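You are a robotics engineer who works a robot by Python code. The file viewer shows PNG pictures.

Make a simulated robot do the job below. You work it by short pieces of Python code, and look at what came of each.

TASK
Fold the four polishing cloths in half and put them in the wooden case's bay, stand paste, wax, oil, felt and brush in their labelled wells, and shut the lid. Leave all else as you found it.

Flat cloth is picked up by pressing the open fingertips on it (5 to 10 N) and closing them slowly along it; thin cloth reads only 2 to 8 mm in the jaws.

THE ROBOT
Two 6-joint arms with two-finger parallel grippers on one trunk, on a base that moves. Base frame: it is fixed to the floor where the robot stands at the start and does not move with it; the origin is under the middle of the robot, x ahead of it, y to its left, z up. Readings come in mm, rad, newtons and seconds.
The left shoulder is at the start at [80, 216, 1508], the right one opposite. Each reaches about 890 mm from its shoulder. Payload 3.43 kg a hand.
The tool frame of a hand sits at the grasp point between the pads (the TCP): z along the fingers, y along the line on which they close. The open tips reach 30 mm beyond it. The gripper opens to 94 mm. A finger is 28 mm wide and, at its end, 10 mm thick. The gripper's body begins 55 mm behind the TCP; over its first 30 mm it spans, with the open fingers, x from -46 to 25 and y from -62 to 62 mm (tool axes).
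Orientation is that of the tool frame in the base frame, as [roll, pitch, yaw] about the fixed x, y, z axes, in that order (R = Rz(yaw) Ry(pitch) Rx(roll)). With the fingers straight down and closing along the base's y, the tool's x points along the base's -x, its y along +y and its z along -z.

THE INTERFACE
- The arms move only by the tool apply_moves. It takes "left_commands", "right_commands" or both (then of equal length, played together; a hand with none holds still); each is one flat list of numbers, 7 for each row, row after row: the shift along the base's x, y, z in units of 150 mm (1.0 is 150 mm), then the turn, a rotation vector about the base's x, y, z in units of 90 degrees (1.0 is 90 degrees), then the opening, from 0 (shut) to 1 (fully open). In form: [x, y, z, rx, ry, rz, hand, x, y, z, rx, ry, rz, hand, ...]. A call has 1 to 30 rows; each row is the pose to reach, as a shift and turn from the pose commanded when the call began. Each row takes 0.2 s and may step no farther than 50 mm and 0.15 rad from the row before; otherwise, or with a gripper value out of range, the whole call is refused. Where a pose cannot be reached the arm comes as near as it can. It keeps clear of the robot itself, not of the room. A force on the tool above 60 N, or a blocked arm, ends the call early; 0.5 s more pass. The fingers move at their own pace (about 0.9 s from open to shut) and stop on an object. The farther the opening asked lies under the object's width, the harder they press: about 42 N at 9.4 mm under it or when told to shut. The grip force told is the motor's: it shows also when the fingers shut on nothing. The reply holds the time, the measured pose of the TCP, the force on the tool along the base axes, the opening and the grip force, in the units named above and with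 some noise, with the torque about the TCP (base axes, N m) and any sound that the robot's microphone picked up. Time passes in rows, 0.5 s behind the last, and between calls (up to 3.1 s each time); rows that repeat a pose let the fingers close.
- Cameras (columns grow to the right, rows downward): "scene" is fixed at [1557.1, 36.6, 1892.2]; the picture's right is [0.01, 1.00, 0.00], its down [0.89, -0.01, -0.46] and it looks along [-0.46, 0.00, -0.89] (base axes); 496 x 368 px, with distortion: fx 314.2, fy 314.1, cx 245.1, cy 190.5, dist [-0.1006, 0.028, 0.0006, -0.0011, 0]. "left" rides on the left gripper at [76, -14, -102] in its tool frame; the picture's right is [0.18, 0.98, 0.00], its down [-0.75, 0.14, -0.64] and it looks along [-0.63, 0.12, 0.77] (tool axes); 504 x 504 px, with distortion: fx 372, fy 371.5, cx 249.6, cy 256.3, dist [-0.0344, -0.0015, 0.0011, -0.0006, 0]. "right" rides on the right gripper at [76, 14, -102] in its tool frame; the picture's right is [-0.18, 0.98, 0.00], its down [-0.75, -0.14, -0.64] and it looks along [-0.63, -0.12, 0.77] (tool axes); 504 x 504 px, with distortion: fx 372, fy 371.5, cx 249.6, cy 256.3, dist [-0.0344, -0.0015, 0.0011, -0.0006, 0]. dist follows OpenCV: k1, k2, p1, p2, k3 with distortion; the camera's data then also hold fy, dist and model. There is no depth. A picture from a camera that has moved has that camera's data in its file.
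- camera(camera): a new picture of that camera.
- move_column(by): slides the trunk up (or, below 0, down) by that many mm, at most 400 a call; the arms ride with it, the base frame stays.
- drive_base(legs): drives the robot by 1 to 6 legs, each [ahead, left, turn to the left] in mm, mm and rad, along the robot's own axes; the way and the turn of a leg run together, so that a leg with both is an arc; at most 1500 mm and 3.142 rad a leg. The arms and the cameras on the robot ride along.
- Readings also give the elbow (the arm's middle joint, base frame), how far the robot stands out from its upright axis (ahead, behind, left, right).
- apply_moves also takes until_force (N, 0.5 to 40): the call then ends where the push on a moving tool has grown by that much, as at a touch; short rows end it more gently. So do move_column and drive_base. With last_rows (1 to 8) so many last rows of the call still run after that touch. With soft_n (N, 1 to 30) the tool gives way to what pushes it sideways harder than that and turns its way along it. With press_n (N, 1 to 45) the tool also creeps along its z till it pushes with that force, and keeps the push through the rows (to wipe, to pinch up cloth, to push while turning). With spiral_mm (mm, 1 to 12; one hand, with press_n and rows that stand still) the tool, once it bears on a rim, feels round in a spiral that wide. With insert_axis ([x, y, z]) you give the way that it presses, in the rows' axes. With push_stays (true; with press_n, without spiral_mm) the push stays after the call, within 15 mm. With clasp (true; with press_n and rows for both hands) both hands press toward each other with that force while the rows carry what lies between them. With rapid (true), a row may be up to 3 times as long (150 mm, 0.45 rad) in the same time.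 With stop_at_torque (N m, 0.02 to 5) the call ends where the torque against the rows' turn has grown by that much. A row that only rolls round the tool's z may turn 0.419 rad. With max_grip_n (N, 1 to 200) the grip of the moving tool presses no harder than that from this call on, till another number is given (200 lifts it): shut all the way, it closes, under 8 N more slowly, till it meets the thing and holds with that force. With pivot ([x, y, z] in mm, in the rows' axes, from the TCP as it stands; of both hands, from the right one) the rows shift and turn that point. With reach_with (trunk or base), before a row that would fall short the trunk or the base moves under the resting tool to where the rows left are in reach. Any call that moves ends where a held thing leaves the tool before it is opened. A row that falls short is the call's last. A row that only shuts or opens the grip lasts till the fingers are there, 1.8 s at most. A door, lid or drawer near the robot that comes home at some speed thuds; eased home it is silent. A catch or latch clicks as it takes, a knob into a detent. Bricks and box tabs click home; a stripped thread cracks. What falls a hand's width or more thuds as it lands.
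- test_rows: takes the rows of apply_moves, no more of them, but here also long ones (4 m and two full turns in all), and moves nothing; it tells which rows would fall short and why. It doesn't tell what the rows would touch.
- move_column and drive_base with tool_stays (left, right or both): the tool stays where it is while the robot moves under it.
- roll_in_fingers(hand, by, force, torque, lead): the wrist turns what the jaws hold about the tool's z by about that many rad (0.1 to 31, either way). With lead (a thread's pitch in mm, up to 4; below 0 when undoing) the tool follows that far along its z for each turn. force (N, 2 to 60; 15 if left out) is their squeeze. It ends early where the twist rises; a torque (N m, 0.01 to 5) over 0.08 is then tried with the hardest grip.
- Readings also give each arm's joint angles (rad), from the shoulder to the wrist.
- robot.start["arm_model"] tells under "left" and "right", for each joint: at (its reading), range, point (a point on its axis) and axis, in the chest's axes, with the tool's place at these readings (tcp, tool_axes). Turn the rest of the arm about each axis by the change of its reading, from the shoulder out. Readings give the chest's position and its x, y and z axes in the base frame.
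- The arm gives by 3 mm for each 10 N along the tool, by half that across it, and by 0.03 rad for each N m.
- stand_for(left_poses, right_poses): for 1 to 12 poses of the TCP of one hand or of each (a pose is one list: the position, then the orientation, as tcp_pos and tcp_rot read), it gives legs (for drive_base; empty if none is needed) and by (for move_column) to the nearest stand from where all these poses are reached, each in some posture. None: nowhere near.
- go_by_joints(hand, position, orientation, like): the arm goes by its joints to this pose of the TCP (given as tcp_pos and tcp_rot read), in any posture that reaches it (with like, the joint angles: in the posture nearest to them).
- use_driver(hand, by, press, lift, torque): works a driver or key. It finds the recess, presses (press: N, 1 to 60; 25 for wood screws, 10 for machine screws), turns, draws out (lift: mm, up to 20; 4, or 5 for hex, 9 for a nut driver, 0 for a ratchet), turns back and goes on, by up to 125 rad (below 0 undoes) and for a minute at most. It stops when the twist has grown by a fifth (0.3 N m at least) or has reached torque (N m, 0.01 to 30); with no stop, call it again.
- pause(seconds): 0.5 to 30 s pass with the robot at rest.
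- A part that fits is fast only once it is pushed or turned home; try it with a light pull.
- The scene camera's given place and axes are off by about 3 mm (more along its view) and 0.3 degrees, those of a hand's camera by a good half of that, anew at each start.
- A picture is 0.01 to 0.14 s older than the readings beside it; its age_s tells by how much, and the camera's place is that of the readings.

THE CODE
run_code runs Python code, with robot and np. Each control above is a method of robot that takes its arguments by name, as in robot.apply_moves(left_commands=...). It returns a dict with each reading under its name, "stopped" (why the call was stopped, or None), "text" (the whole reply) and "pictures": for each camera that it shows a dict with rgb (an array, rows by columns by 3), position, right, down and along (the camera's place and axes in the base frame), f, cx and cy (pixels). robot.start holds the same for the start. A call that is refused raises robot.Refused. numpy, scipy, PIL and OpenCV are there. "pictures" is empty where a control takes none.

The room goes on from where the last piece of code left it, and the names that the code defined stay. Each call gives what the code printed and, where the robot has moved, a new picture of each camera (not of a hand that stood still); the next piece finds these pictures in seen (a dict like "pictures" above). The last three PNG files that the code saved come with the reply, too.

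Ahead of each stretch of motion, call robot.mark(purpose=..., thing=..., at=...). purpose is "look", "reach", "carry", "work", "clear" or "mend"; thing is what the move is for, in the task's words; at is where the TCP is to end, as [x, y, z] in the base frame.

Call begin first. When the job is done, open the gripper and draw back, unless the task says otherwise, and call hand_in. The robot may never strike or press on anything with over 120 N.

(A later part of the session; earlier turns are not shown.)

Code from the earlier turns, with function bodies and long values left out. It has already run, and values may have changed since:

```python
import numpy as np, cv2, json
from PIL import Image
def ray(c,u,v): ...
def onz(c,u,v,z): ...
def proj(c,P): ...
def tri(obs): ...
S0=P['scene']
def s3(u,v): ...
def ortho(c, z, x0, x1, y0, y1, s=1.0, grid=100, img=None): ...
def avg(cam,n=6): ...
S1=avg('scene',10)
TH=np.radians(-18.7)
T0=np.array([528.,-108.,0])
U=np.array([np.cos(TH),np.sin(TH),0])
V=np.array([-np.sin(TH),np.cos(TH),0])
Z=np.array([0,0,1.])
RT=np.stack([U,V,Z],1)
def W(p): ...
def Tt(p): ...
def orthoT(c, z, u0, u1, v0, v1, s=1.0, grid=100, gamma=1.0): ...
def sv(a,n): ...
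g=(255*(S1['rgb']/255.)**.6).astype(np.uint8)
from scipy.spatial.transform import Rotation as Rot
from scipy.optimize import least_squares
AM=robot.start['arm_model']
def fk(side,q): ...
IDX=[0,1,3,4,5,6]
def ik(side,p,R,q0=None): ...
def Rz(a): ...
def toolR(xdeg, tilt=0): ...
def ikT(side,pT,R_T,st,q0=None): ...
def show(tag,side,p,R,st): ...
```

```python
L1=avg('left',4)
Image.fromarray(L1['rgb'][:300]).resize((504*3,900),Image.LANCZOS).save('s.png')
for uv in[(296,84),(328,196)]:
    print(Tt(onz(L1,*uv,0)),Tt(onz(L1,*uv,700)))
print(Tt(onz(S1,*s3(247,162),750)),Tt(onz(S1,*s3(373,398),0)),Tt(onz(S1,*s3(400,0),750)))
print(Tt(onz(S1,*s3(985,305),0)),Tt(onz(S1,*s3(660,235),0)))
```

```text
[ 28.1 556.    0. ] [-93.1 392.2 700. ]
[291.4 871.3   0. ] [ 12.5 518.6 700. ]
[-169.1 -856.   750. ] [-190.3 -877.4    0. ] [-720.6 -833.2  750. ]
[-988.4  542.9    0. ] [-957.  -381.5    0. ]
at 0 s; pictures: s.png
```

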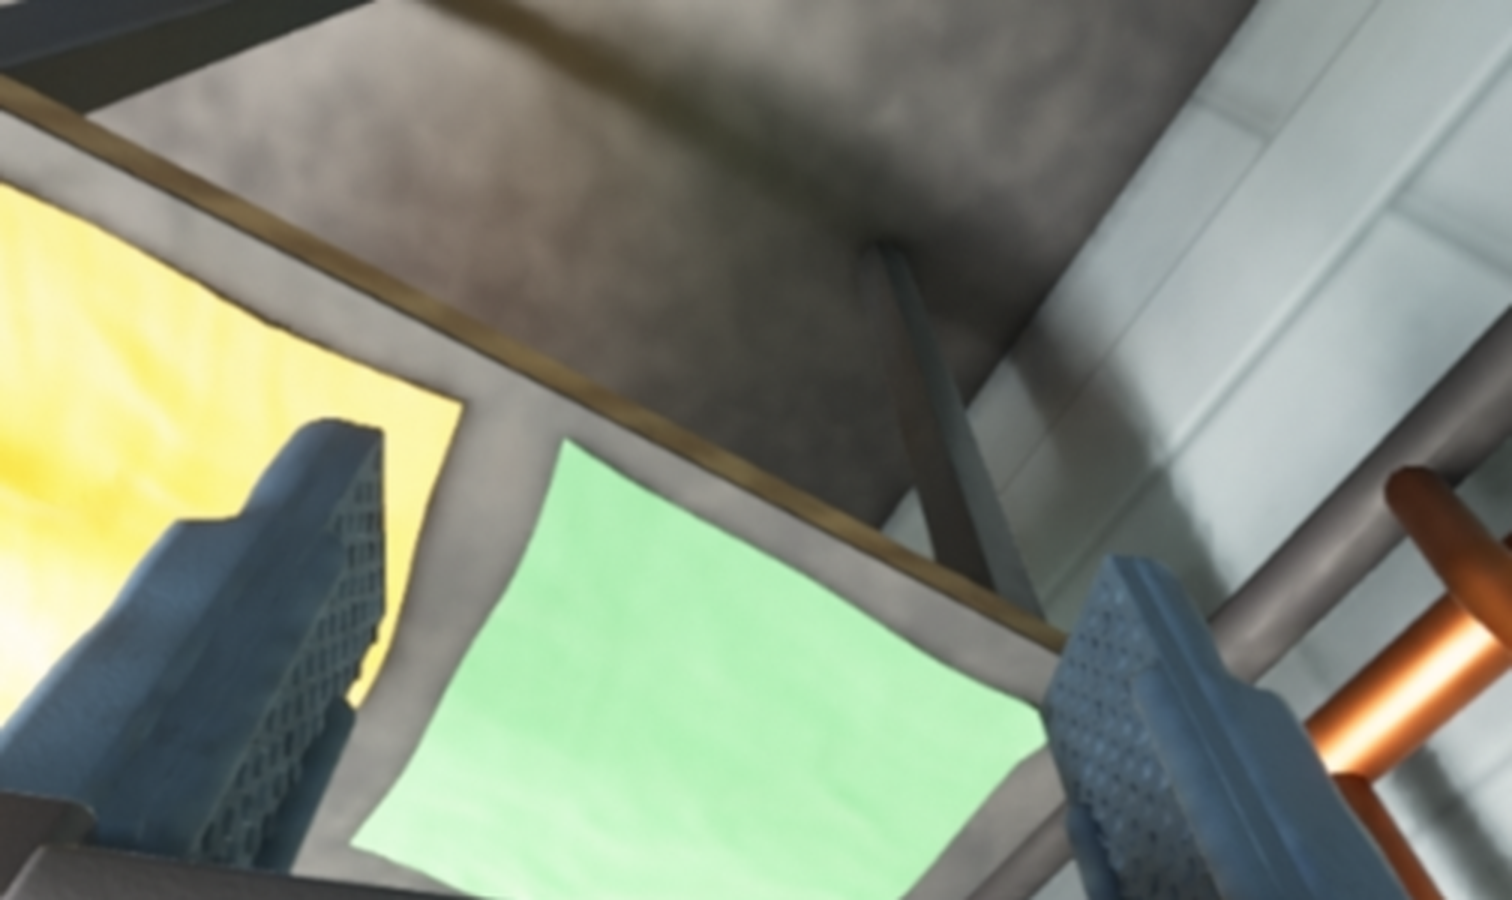

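```python
LAST=robot.start
def upd(r):
    global LAST
    LAST=r;return r
def stand(r=None):
    r=r or LAST;c=Tt(r['chest position']);ax=np.array(r['chest axes'])[0]@RT
    return np.array([c[0],c[1],np.degrees(np.arctan2(ax[1],ax[0])),c[2]])
def leg(a,b):
    th=np.radians(b[2]-a[2]);d=(Rz(np.radians(a[2])).T@np.array([b[0]-a[0],b[1]-a[1],0]))[:2]
    if abs(th)>1e-4:
        Vm=np.array([[np.sin(th),-(1-np.cos(th))],[1-np.cos(th),np.sin(th)]])/th;d=np.linalg.solve(Vm,d)
    return [float(d[0]),float(d[1]),float(th)]
def drive(*wps,**kw):
    a=stand();legs=[]
    for b in wps: legs.append(leg(a,b));a=b
    r=upd(robot.drive_base(legs=legs,**kw));print('drive',np.round(legs,2).tolist(),r['stopped'],'->',stand());return r
print(stand())
robot.mark(purpose='reach',thing='yellow polishing cloth',at=W([143,146,790]).tolist())
r=drive((-60,-440,50))
print(r['text'])
```

```text
[-534.4  -66.9   18.7 1507.4]
drive [[183.37, -582.96, 0.55]] None -> [ -68.1 -437.9   50.3 1507.4]
time_s: 3.6
left_tcp_pos: [653.9, -28.7, 1065.8]
left_tcp_rot: [-3.14, 0.0, -2.59]
left_wrist_force: [1.0, -0.3, -0.9]
left_torque: [0.05, 0.15, -0.05]
left_gripper_width: 93.9
left_finger_force: 0.0
left_joint angles: [0.031, 0.307, 0.0, 1.691, 0.0, -1.998, -0.031]
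left_elbow: [401.0, -197.0, 1173.0]
right_tcp_pos: [942.6, -300.5, 1067.1]
right_tcp_rot: [-3.14, 0.0, -2.59]
right_wrist_force: [0.5, -0.1, 0.5]
right_torque: [0.04, -0.08, -0.07]
right_gripper_width: 93.9
right_finger_force: 0.0
right_joint angles: [-0.113, 0.613, 0.0, 1.197, 0.0, -1.81, 0.113]
right_elbow: [694.0, -497.0, 1232.0]
trunk travel left (down, up): [-839.0, 1.0]
robot x, y, heading: [325.3, -503.5, 0.554]
stands out: [680.0, 340.0, 340.0, 370.0]
chest position: [323.1, -501.0, 1507.4]
chest axes: [[0.8519, 0.5237, 0.0006], [-0.5237, 0.8519, -0.0016], [-0.0014, 0.0011, 1.0]]
at 4 s; pictures: scene, right, left
```

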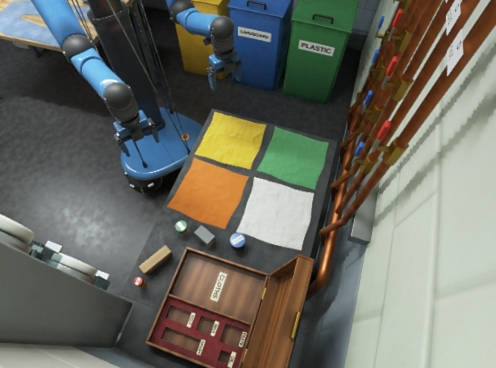

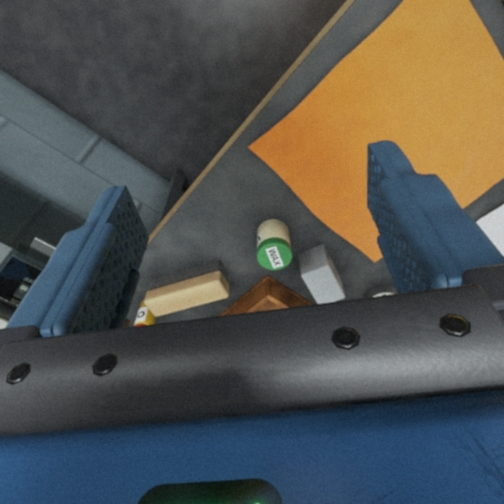

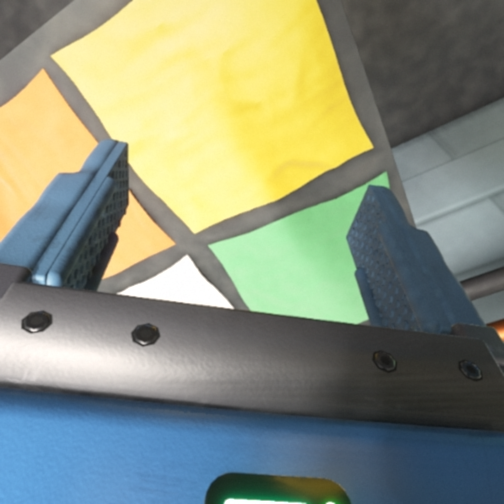

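```python
R2=avg('right',5);L2=avg('left',4);S2=avg('scene',4)
def big(c,box,k,n,gamma=1):
    x0,y0,x1,y1=box;g=(255*(c['rgb']/255.)**gamma).astype(np.uint8)
    Image.fromarray(g[y0:y1,x0:x1]).resize(((x1-x0)*k,(y1-y0)*k),Image.LANCZOS).save(n)
big(R2,(0,0,504,350),3,'r.png',.7)
big(S2,(0,0,260,220),5,'s.png',.6)
sv(orthoT(L2,760,-50,400,-50,400,2.5,grid=50),'o.png')
print(Tt(R2['position']),Tt(onz(R2,180,175,0)),Tt(onz(R2,0,70,0)),Tt(onz(R2,165,178,0)))
```

```text
[ 393.9  -98.5 1169.5] [1021.8  106.7    0. ] [1068.8 -494.8    0. ] [1065.2   72.5    0. ]
at 4 s; pictures: r.png, s.png, o.png
```

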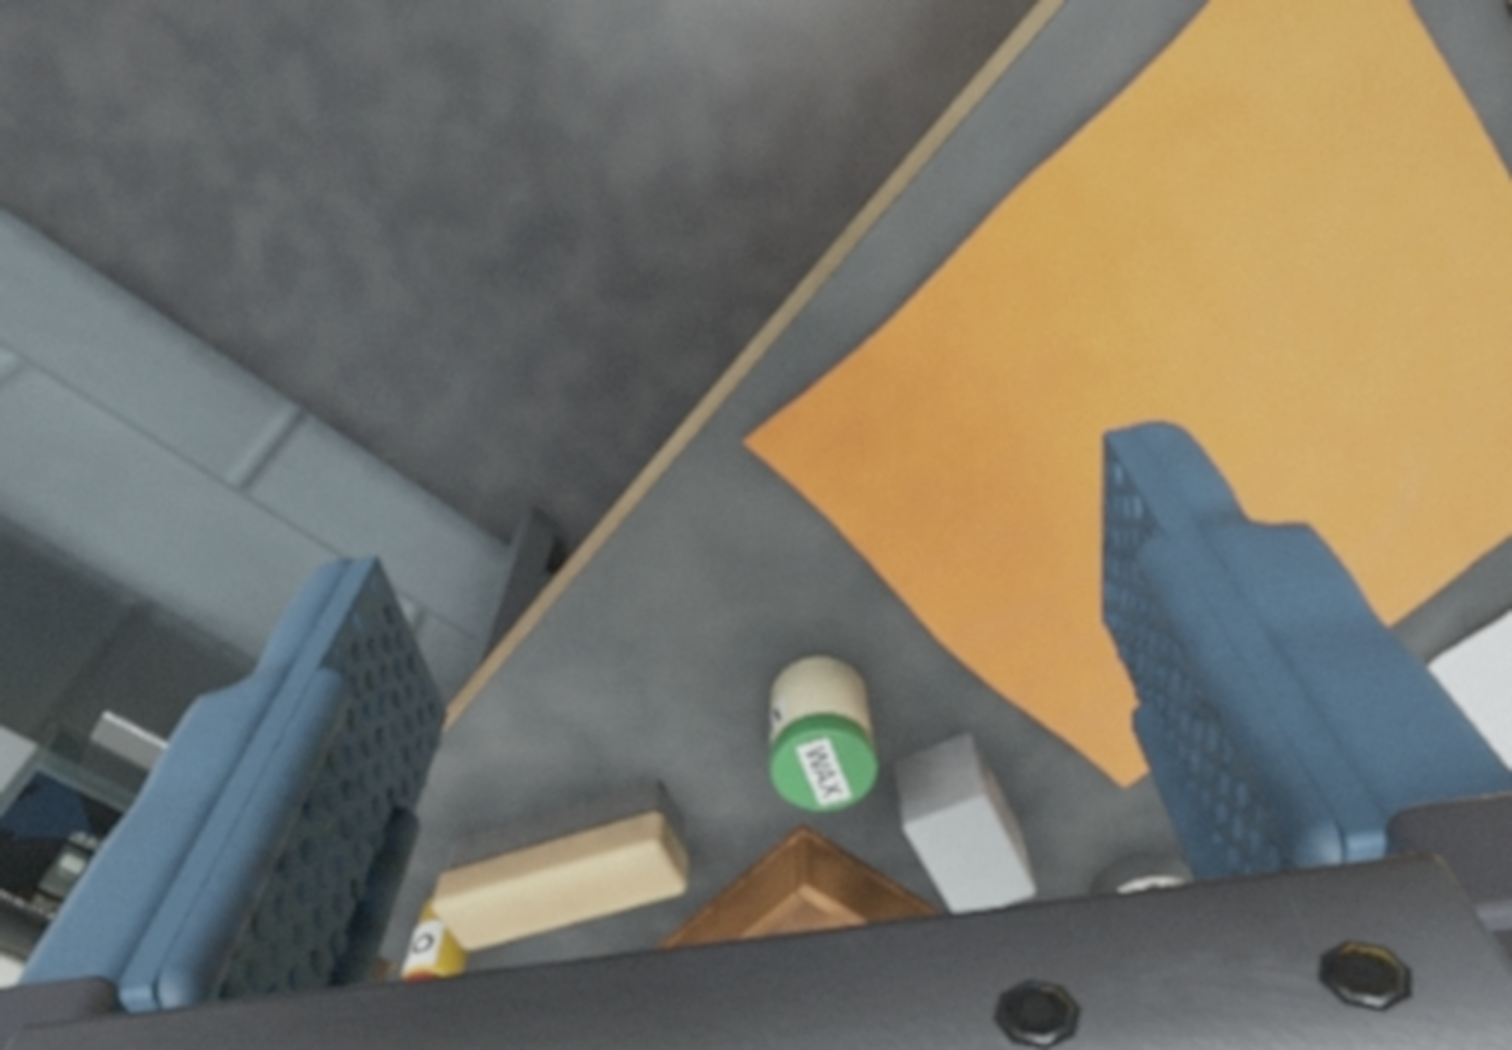

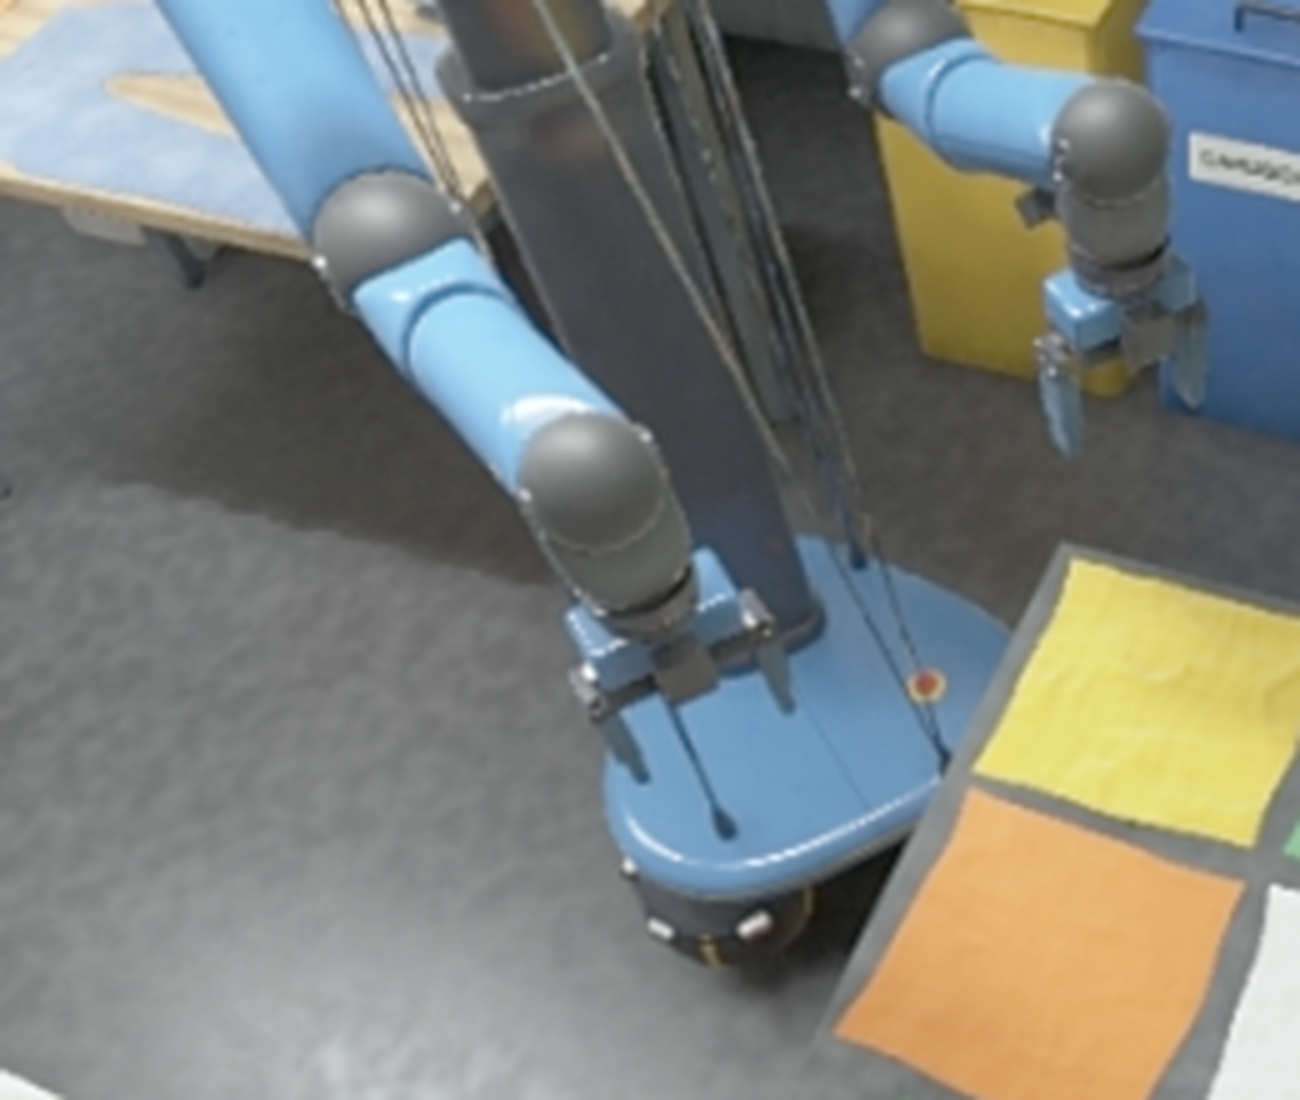

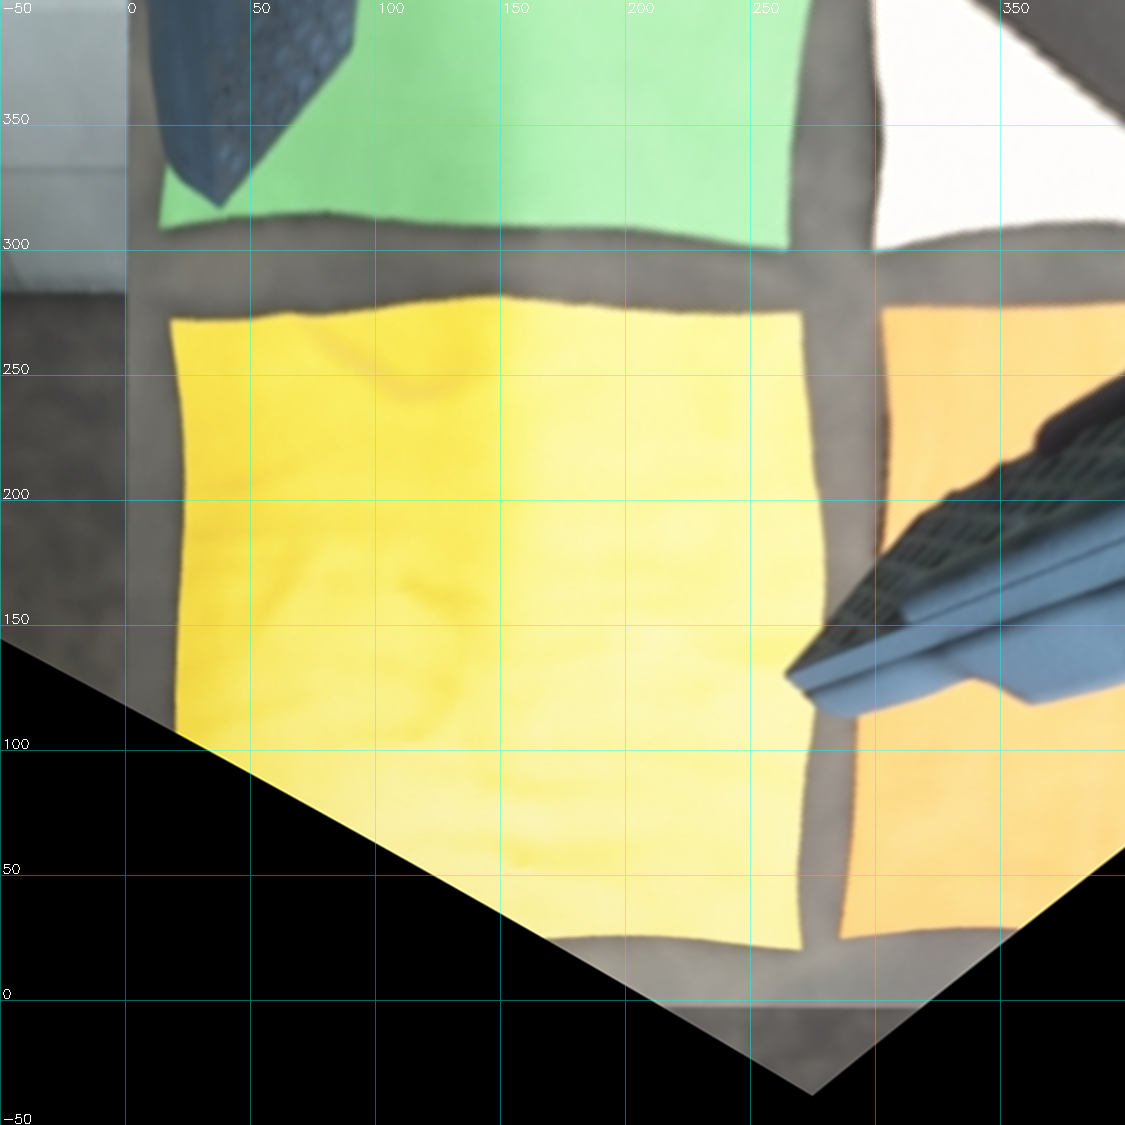

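```python
def incam(c,r):
    A=np.array(r['chest axes']);h=np.arctan2(A[0,1],A[0,0]);Rb=Rz(h);p=np.array(r['chest position'])*[1,1,0]
    d=dict(c);d['position']=Rb.T@(c['position']-p)
    for k in('right','down','along'):d[k]=Rb.T@c[k]
    return d
A1=incam(S1,robot.start);A2=incam(S2,LAST)
def sk(u,v,k,x0=0,y0=0): return ((u+.5)/k-.5+x0,(v+.5)/k-.5+y0)
big(S1,(160,0,320,140),8,'s.png',.6)
big(S2,(60,0,220,200),6,'s2.png',.6)
```

```text
at 4 s; pictures: s.png, s2.png
```

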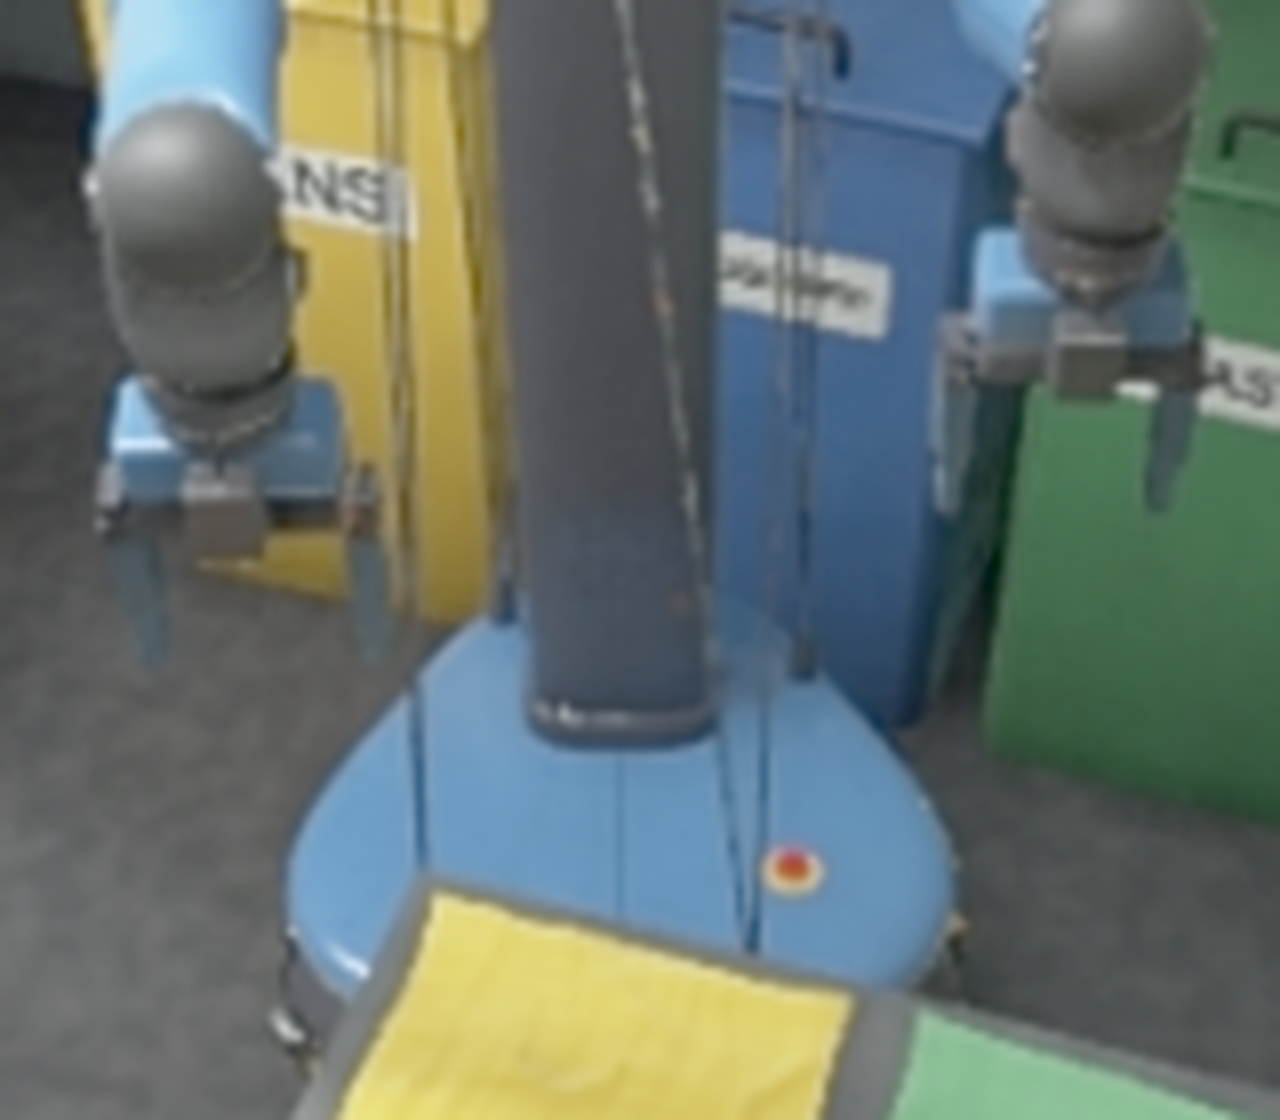

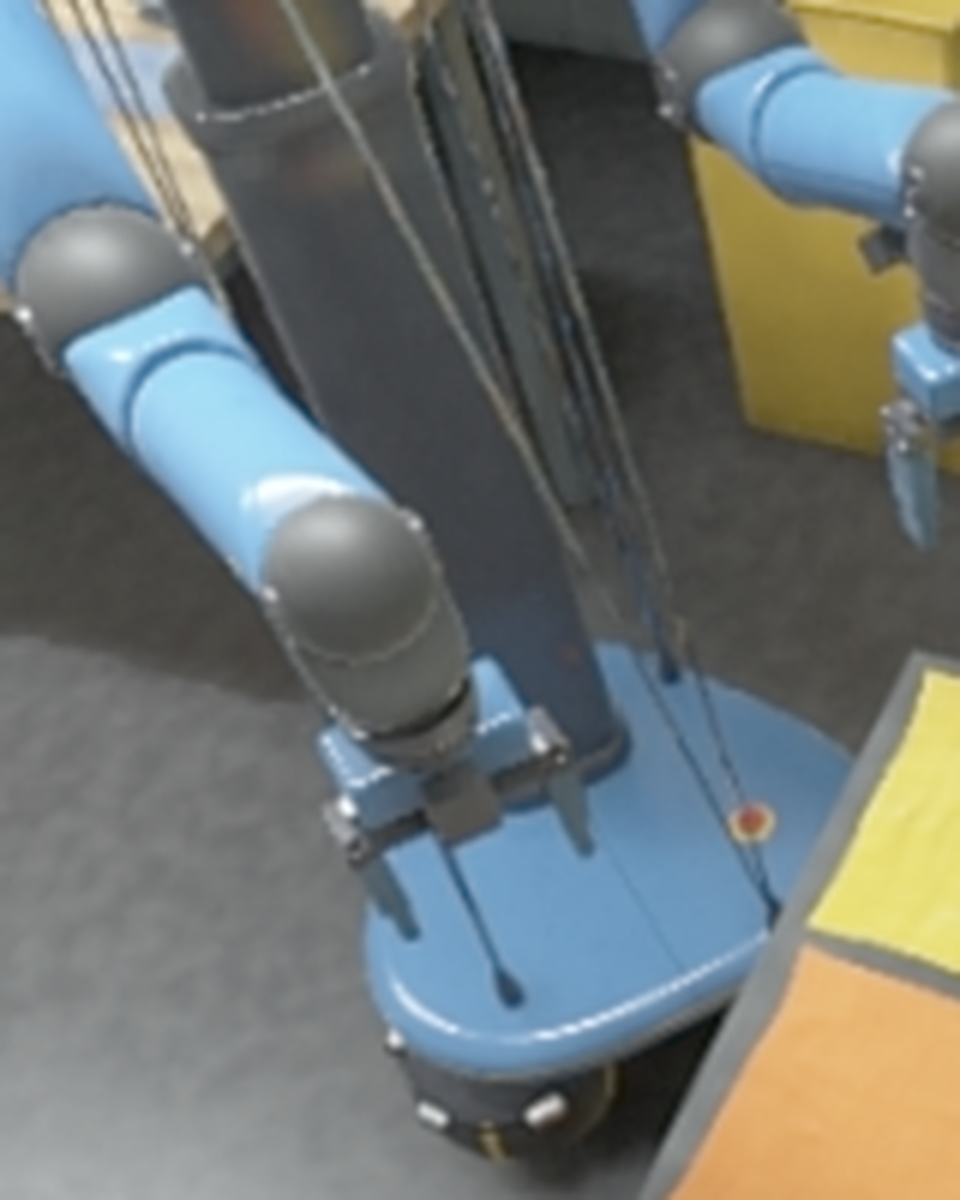

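```python
a=lambda u,v:sk(u,v,8,160,0);b=lambda u,v:sk(u,v,6,60,0)
print('estop',tri([(A1,*a(793,866)),(A2,*b(751,819))]))
print('rear left',tri([(A1,*a(803,675)),(A2,*b(669,680))]))
def plane(c,p,q):
    o,d1=ray(c,*p);_,d2=ray(c,*q);n=np.cross(d1,d2);n/=np.linalg.norm(n);return n,n@o
def line_at(pl1,pl2,z):
    return np.linalg.solve(np.array([pl1[0],pl2[0],[0,0,1]]),[pl1[1],pl2[1],z])
for nm,l1,l2 in[('diag',(a(622,0),a(750,945)),(b(285,0),b(772,905))),('leftfront',(a(793,40),a(754,945)),(b(478,0),b(772,905))),('rightfront',(a(400,100),a(422,865)),(b(90,0),b(510,990)))]:
    print(nm,[line_at(plane(A1,*l1),plane(A2,*l2),z) for z in(250,500,730,900,1100)])
for z in(200,250):
    print(z,[onz(A2,*b(*p),z) for p in[(513,1003),(775,922),(680,990),(520,1065),(400,1020),(366,940)]])
print('wheel',onz(A2,*b(495,1160),50),onz(A2,*b(430,1115),100))
print('col',onz(A1,*a(620,748),250),onz(A1,*a(530,710),250))
```

```text
estop (array([ 62.4, 142.3, 248.3]), [0.4, 0.4])
rear left (array([-193.6,  159. ,  221.1]), [1.8, 1.8])
diag [array([210.9, 107.8, 250. ]), array([168.2,  76.8, 500. ]), array([129. ,  48.4, 730. ]), array([100. ,  27.3, 900. ]), array([  65.9,    2.6, 1100. ])]
leftfront [array([208.3, 103.3, 250. ]), array([152.4, 107.8, 500. ]), array([101. , 111.9, 730. ]), array([ 63., 115., 900.]), array([  18.3,  118.6, 1100. ])]
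rightfront [array([ 147.7, -171.4,  250. ]), array([  99. , -157.6,  500. ]), array([  54.2, -144.8,  730. ]), array([  21.2, -135.4,  900. ]), array([ -17.7, -124.4, 1100. ])]
200 [array([ 105.3, -173. ,  200. ]), array([163.3, 111.7, 200. ]), array([186.7, -14. , 200. ]), array([ 179.9, -197.3,  200. ]), array([  59.3, -285.1,  200. ]), array([ -57.4, -279. ,  200. ])]
250 [array([ 141.6, -173.5,  250. ]), array([197.9, 102.8, 250. ]), array([220.5, -19.1, 250. ]), array([ 213.9, -197. ,  250. ]), array([  97. , -282.2,  250. ]), array([ -16.3, -276.3,  250. ])]
wheel [ 174.9 -271.1   50. ] [ 116.6 -308.3  100. ]
col [-75.6  -7.5 250. ] [-123.2  -88.5  250. ]
at 4 s; pictures: none, as the robot has not moved
```

```python
def pose(side,r=None):
    r=r or LAST
    return Tt(r[side+'_tcp_pos']),RT.T@Rot.from_euler('xyz',r[side+'_tcp_rot']).as_matrix()
GR={'left':1.0,'right':1.0}
def rows_from(side,traj,base=None):
    p0,R0_=base or pose(side);out=[]
    for p,R,g in traj:
        out+=list((RT@(np.array(p)-p0))/150)+list(RT@Rot.from_matrix(R@R0_.T).as_rotvec()/(np.pi/2))+[float(np.clip(g,0,1))]
    return [float(x) for x in out]
def slerp(Ra,Rb,s): return Rot.from_rotvec(s*Rot.from_matrix(Rb@Ra.T).as_rotvec()).as_matrix()@Ra
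def ease(n,a=.25):
    t=(np.arange(n)+.5)/n;v=np.minimum(1,np.minimum(t,1-t)/a);s=np.cumsum(v);return s/s[-1]
def bez(ps,s):
    ps=[np.array(p,float) for p in ps]
    while len(ps)>1: ps=[a*(1-s)+b*s for a,b in zip(ps[:-1],ps[1:])]
    return ps[0]
def path(side,pts,R1=None,g1=None,n=12,rs=(0,1),gs=(0,1),start=None):
    p0,R0_=start or pose(side);g0=GR[side];g1=g0 if g1 is None else g1;R1=R0_ if R1 is None else R1
    cl=lambda s,r:float(np.clip((s-r[0])/(r[1]-r[0]),0,1))
    return [(bez([p0]+list(pts),s),slerp(R0_,R1,cl(s,rs)),g0+(g1-g0)*cl(s,gs)) for s in ease(n)]
def brief(r):
    print('t',r['time_s'],'stopped:',r['stopped'],'| H',r['chest position'][2],'|',[l for l in r['text'].split('\n') if any(w in l.lower() for w in('sound','heard','short','thud','click','note','left the'))])
    for s in('left','right'):
        p,R=pose(s,r)
        print(' ',s,p,'z',np.round(R[:,2],2).tolist(),'xhead %.1f'%np.degrees(np.arctan2(R[1,0],R[0,0])),'F',np.array(r[s+'_wrist_force'])@RT,'w',r[s+'_gripper_width'],'g',r[s+'_finger_force'])
def args(L,R):
    k={}
    if L: k['left_commands']=rows_from('left',L)
    if R: k['right_commands']=rows_from('right',R)
    return k
def test(L=None,R=None):
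    r=robot.test_rows(**args(L,R));print('test:',r['text']);return r
def play(L=None,R=None,**kw):
    r=upd(robot.apply_moves(**args(L,R),**kw))
    if L: GR['left']=L[-1][2]
    if R: GR['right']=R[-1][2]
    brief(r);return r
def column(H,**kw):
    r=upd(robot.move_column(by=float(H-stand()[3]),**kw));print('column',r['stopped'],stand());return r
robot.mark(purpose='reach',thing='yellow polishing cloth',at=W([148,146,850]).tolist())
drive((200,-320,90));column(1430)
brief(LAST)
L=path('left',[[43,145,860]],toolR(0),48/94,n=15);R=path('right',[[255,147,860]],toolR(0),48/94,n=15)
test(L,R)
```

```text
drive [[206.11, -216.38, 0.69]] None -> [ 201.2 -324.6   90.  1507.4]
column None [ 202.8 -321.9   90.  1429.8]
t 8.0 stopped: None | H 1429.8 | []
  left [-27.4 207.  988.8] z [0.0, 0.0, -1.0] xhead -90.0 F [ 0.7 -0.9 -0.3] w 93.9 g 0.0
  right [355.8 311.  989.4] z [0.0, 0.0, -1.0] xhead -90.0 F [-0.1 -0.9  1.6] w 93.9 g 0.0
test: every row is in reach
at 8 s; pictures: scene, right, left
```

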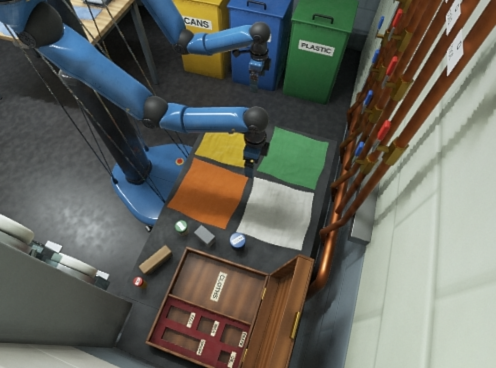

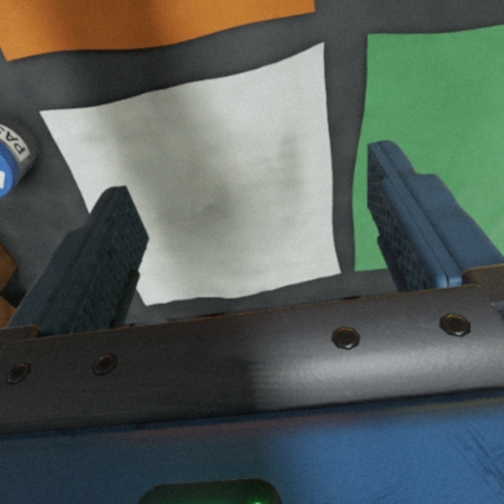

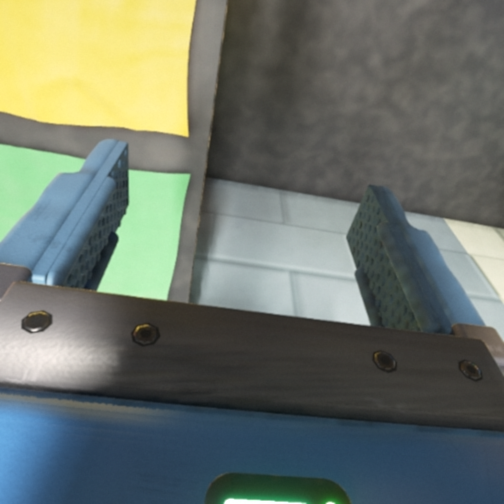

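```python
R3=avg('right',3);L3=avg('left',3)
play(L,R)
R4=avg('right',3);L4=avg('left',3)
sv(orthoT(R3,762,150,650,200,620,2.2,grid=50),'o.png')
sv(np.hstack([orthoT(L4,762,-30,320,-30,320,2,grid=50),orthoT(R4,762,-30,320,-30,320,2,grid=50)]),'o2.png')
```

```text
t 12.1 stopped: None | H 1429.9 | []
  left [ 42.7 143.8 860.3] z [-0.0, -0.01, -1.0] xhead -0.1 F [-0.2  0.7 -1.5] w 47.1 g 0.0
  right [255.1 146.1 859.6] z [0.0, 0.0, -1.0] xhead 0.1 F [ 0.4 -0.6  2.3] w 48.6 g 0.0
at 12 s; pictures: scene, right, left, o.png, o2.png
```

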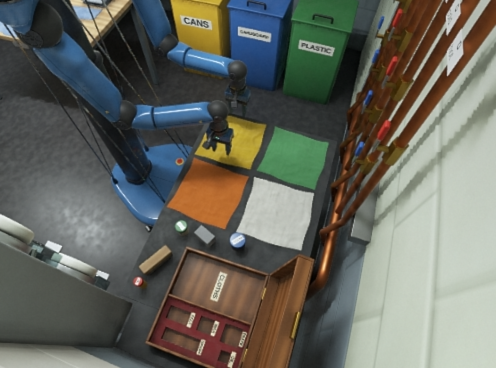

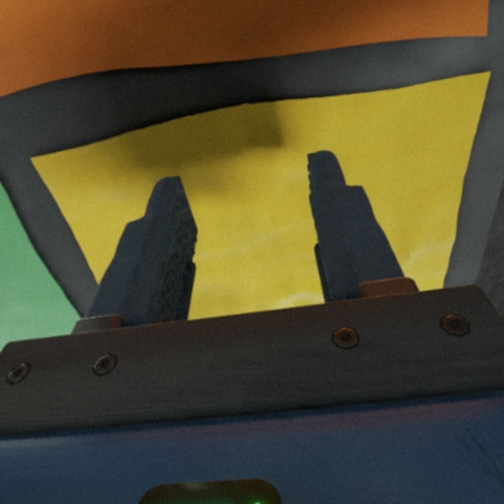

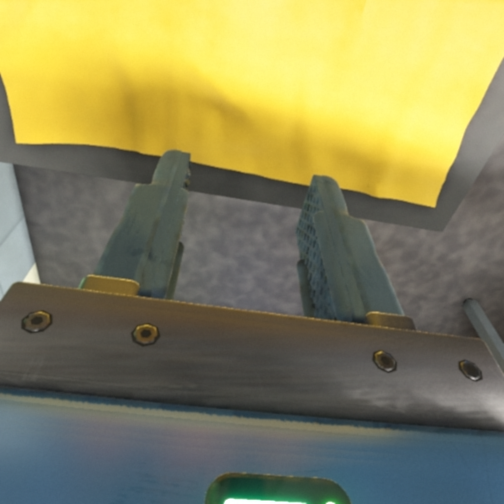

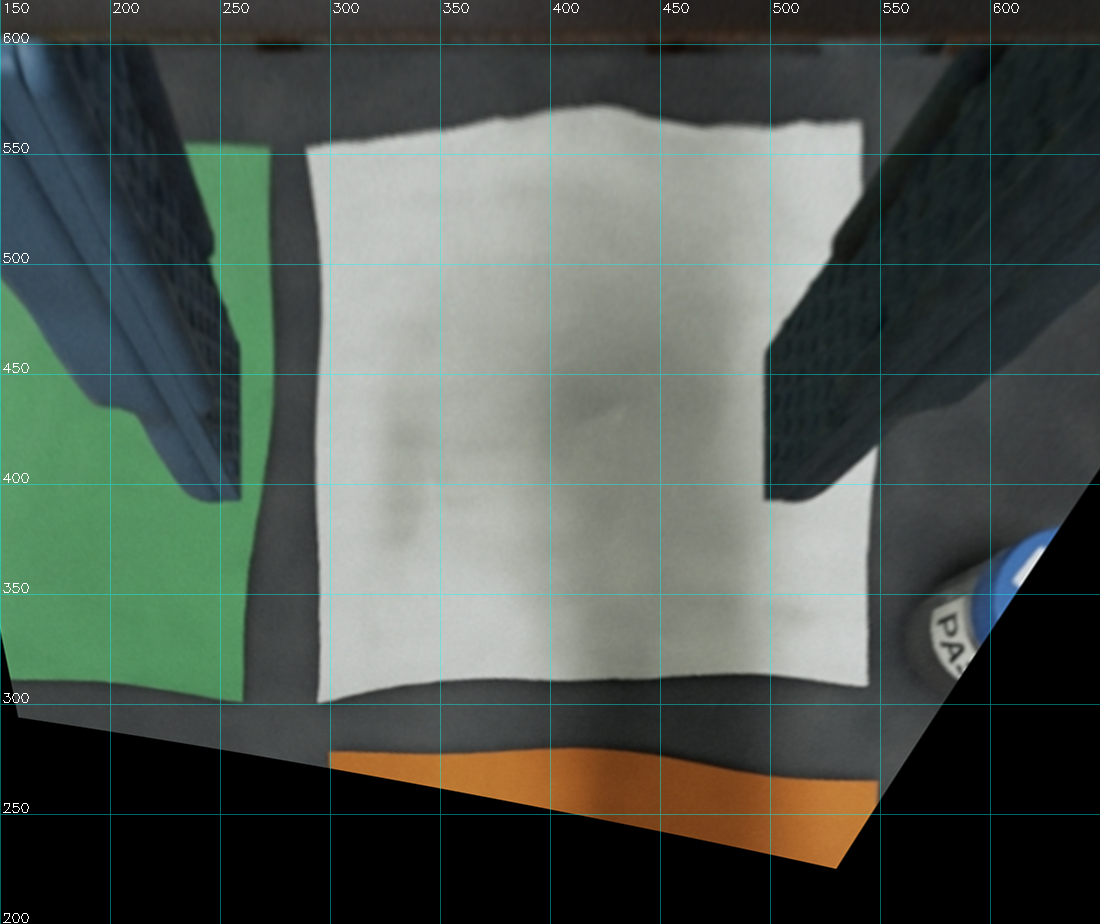

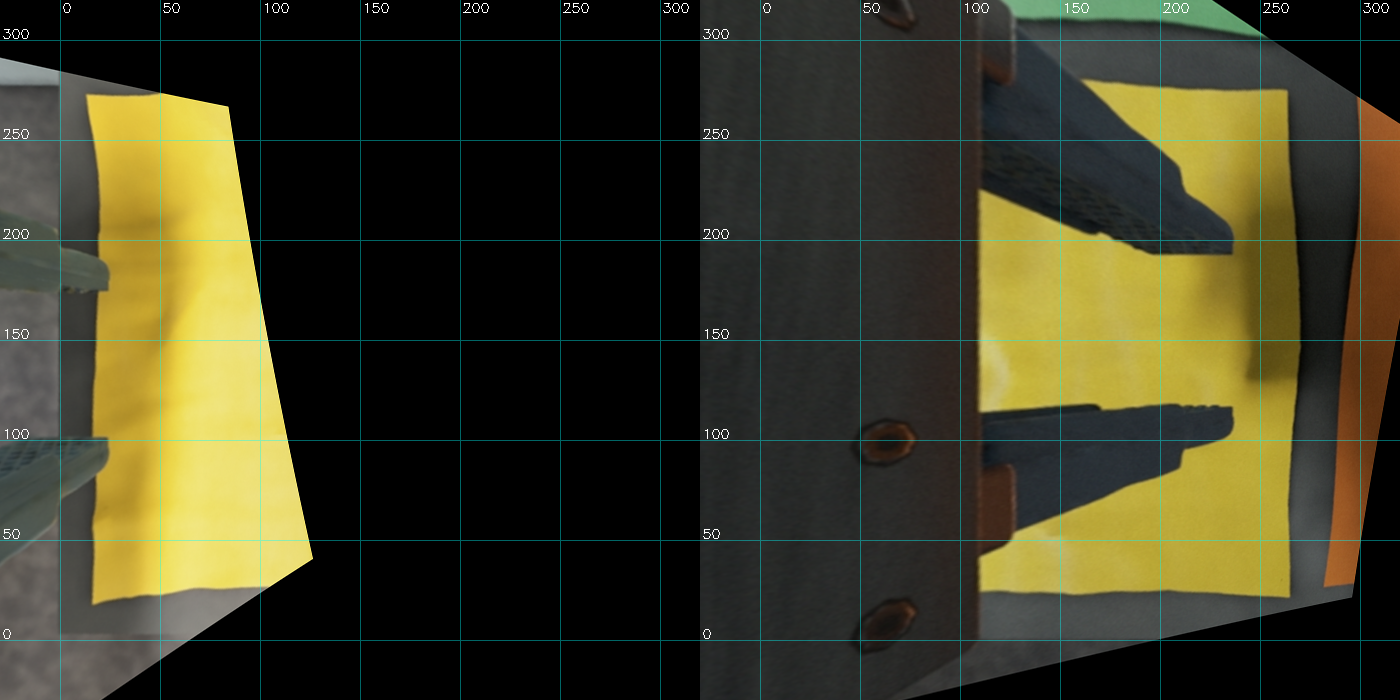

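```python
L=path('left',[[39,147,820],[39,147,797]],toolR(0),n=5);R=path('right',[[249,148.5,820],[249,148.5,797]],toolR(0),n=5)
play(L,R)
def hold(side,gs): 
    p,R_=pose(side);return [(p,R_,g) for g in gs]
robot.mark(purpose='work',thing='yellow polishing cloth',at=W([144,148,790]).tolist())
r=play(hold('left',[48/94]*4),hold('right',[48/94]*4),press_n=7)
print(r['text'])
```

```text
t 13.6 stopped: None | H 1429.9 | []
  left [ 39.1 147.2 796.9] z [0.0, 0.01, -1.0] xhead -0.1 F [ 0.9  0.6 -0.3] w 47.1 g 0.2
  right [248.4 148.6 797.3] z [0.0, 0.0, -1.0] xhead 0.0 F [-0.1 -0.   2.5] w 48.6 g 0.1
t 14.6 stopped: None | H 1430.0 | []
  left [ 39.3 146.8 791.5] z [0.0, 0.0, -1.0] xhead -0.1 F [-0.7 -1.6  8.5] w 47.1 g 0.4
  right [248.5 147.9 793.5] z [0.0, 0.0, -1.0] xhead 0.1 F [-1.1  0.5  1.9] w 48.6 g 0.0
time_s: 14.6
left_tcp_pos: [612.3, 18.5, 791.5]
left_tcp_rot: [-3.138, -0.002, -0.328]
left_wrist_force: [-1.2, -1.3, 8.5]
left_mean force: [-0.19, -0.05, 3.41]
left_torque: [-0.29, 0.07, -0.24]
left_gripper_width: 47.1
left_finger_force: 0.4
left_joint angles: [-0.131, 0.129, 0.0, 1.307, 0.002, -1.435, 1.7]
left_elbow: [475.0, -259.0, 1076.0]
right_tcp_pos: [810.8, -47.6, 793.5]
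right_tcp_rot: [-3.14, -0.002, -0.325]
right_wrist_force: [-0.9, 0.8, 1.9]
right_mean force: [-0.55, 0.55, 2.22]
right_torque: [0.16, -0.21, 0.09]
right_gripper_width: 48.6
right_finger_force: 0.0
right_joint angles: [-0.412, 0.23, 0.0, 1.18, -0.002, -1.41, -1.161]
right_elbow: [836.0, -354.0, 1086.0]
left joints allow a turn about the tool's z of: [4.712, -1.222]
right joints allow a turn about the tool's z of: [4.014, -1.745]
trunk travel left (down, up): [-762.0, 78.0]
robot x, y, heading: [615.8, -480.8, 1.241]
stands out: [520.0, 410.0, 320.0, 350.0]
chest position: [616.5, -479.7, 1430.0]
chest axes: [[0.3205, 0.9472, 0.0008], [-0.9472, 0.3205, 0.0002], [-0.0001, -0.0008, 1.0]]
at 15 s; pictures: scene, right, left
```

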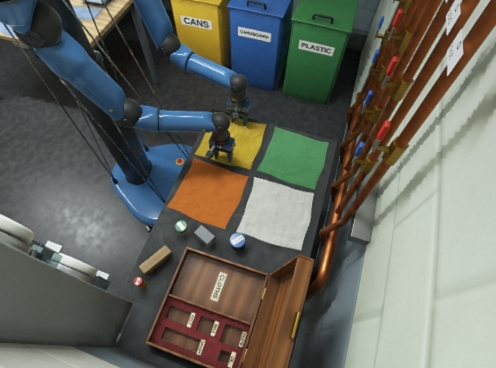

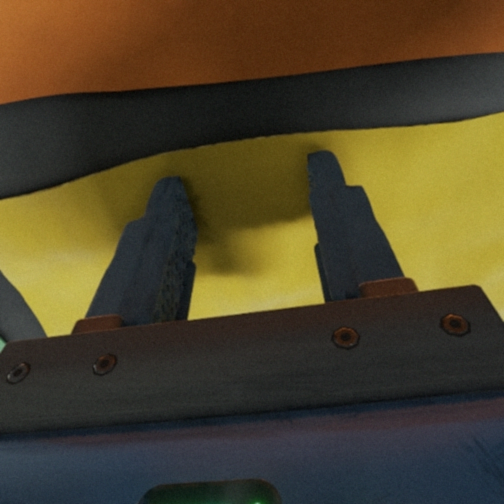

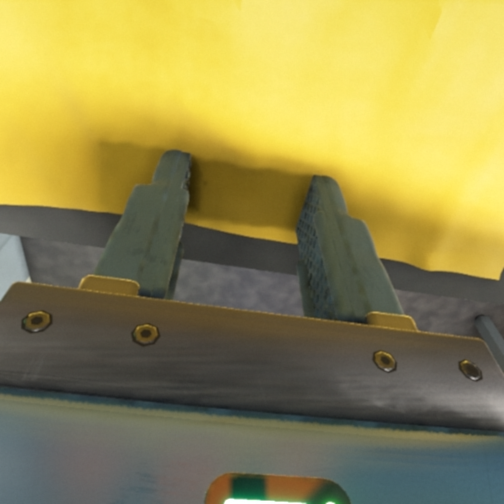

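```python
gs=[48/94]*4+[w/94 for w in(42,36,30,24,18,12,6,0,0,0)]
r=play(hold('left',gs),hold('right',gs),press_n=8)
big(avg('scene',2),(170,80,300,210),7,'s.png')
```

```text
t 19.6 stopped: None | H 1429.9 | []
  left [ 39.9 147.2 791.5] z [-0.0, 0.01, -1.0] xhead 0.3 F [-0.8 -2.   6.7] w 2.3 g 35.8
  right [248.4 148.2 791.8] z [-0.0, 0.0, -1.0] xhead 0.0 F [-0.2 -0.8  8.4] w 2.3 g 42.5
at 20 s; pictures: scene, right, left, s.png
```

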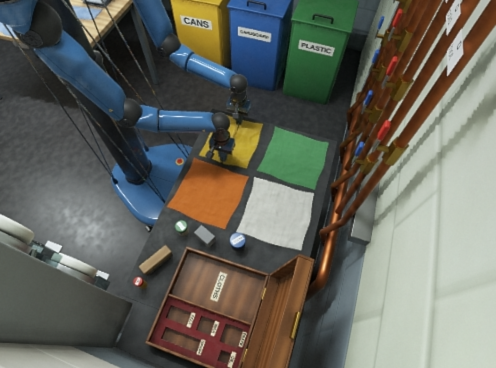

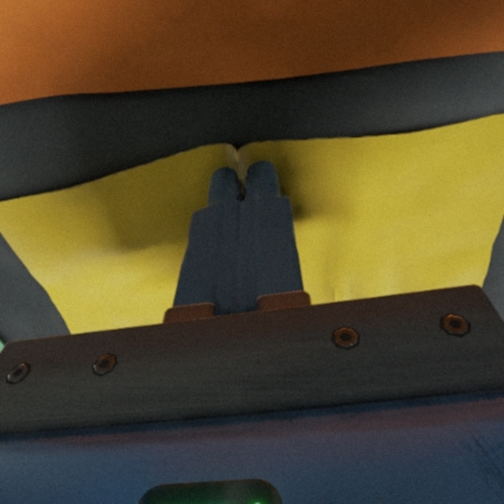

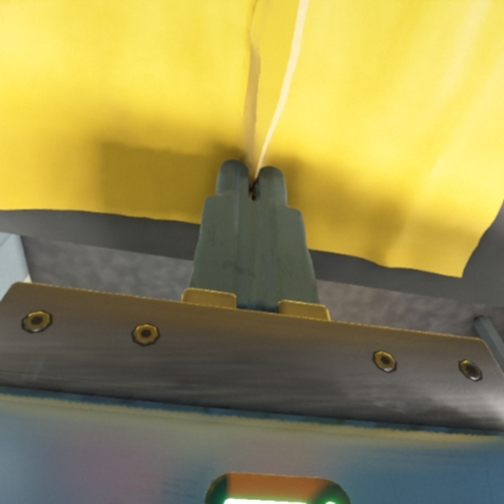

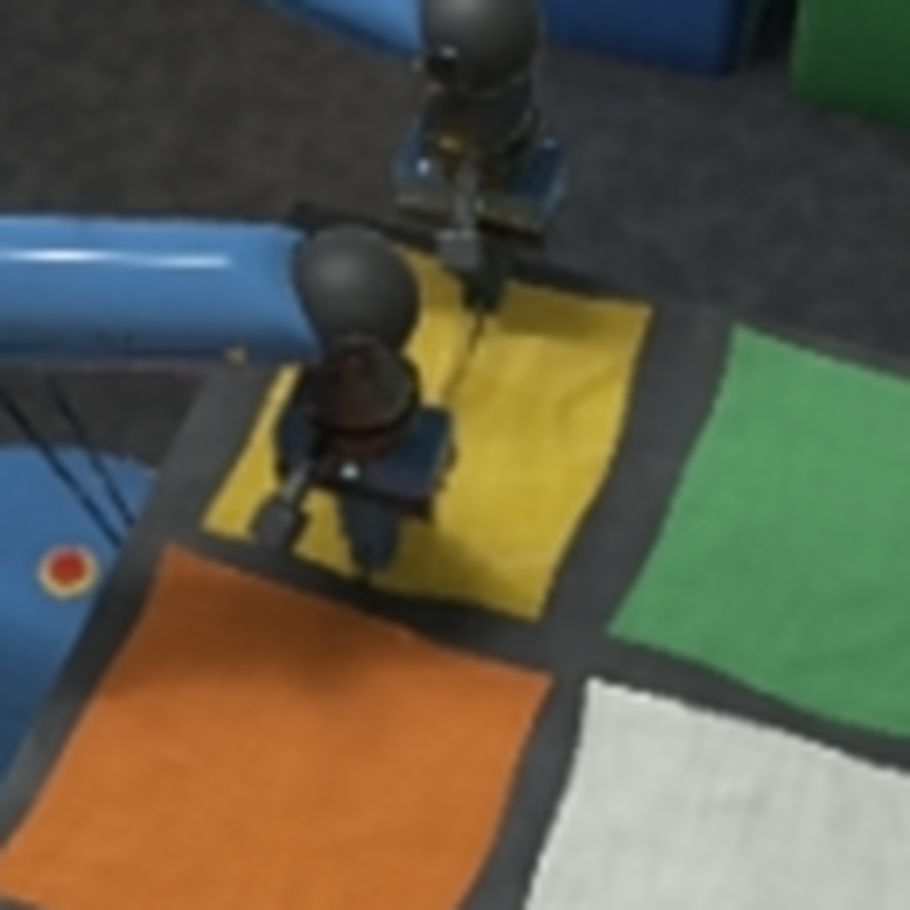

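```python
robot.mark(purpose='work',thing='yellow polishing cloth (fold)',at=W([144,137,972]).tolist())
L=path('left',[[39.5,147,900],[39.5,137,972]],toolR(0,20),n=14,rs=(.4,1));R=path('right',[[248.5,148,900],[248.5,138,972]],toolR(0,20),n=14,rs=(.4,1))
test(L,R);play(L,R)
big(avg('scene',2),(160,60,290,190),7,'s.png')
```

```text
test: every row is in reach
t 22.8 stopped: None | H 1429.9 | []
  left [ 39.3 136.6 969.1] z [0.0, 0.34, -0.94] xhead -0.3 F [ 1.3  0.  -1.8] w 2.3 g 35.6
  right [248.8 138.4 969.9] z [-0.0, 0.34, -0.94] xhead 0.1 F [ 0.2 -0.5  0. ] w 2.3 g 42.3
at 23 s; pictures: scene, right, left, s.png
```

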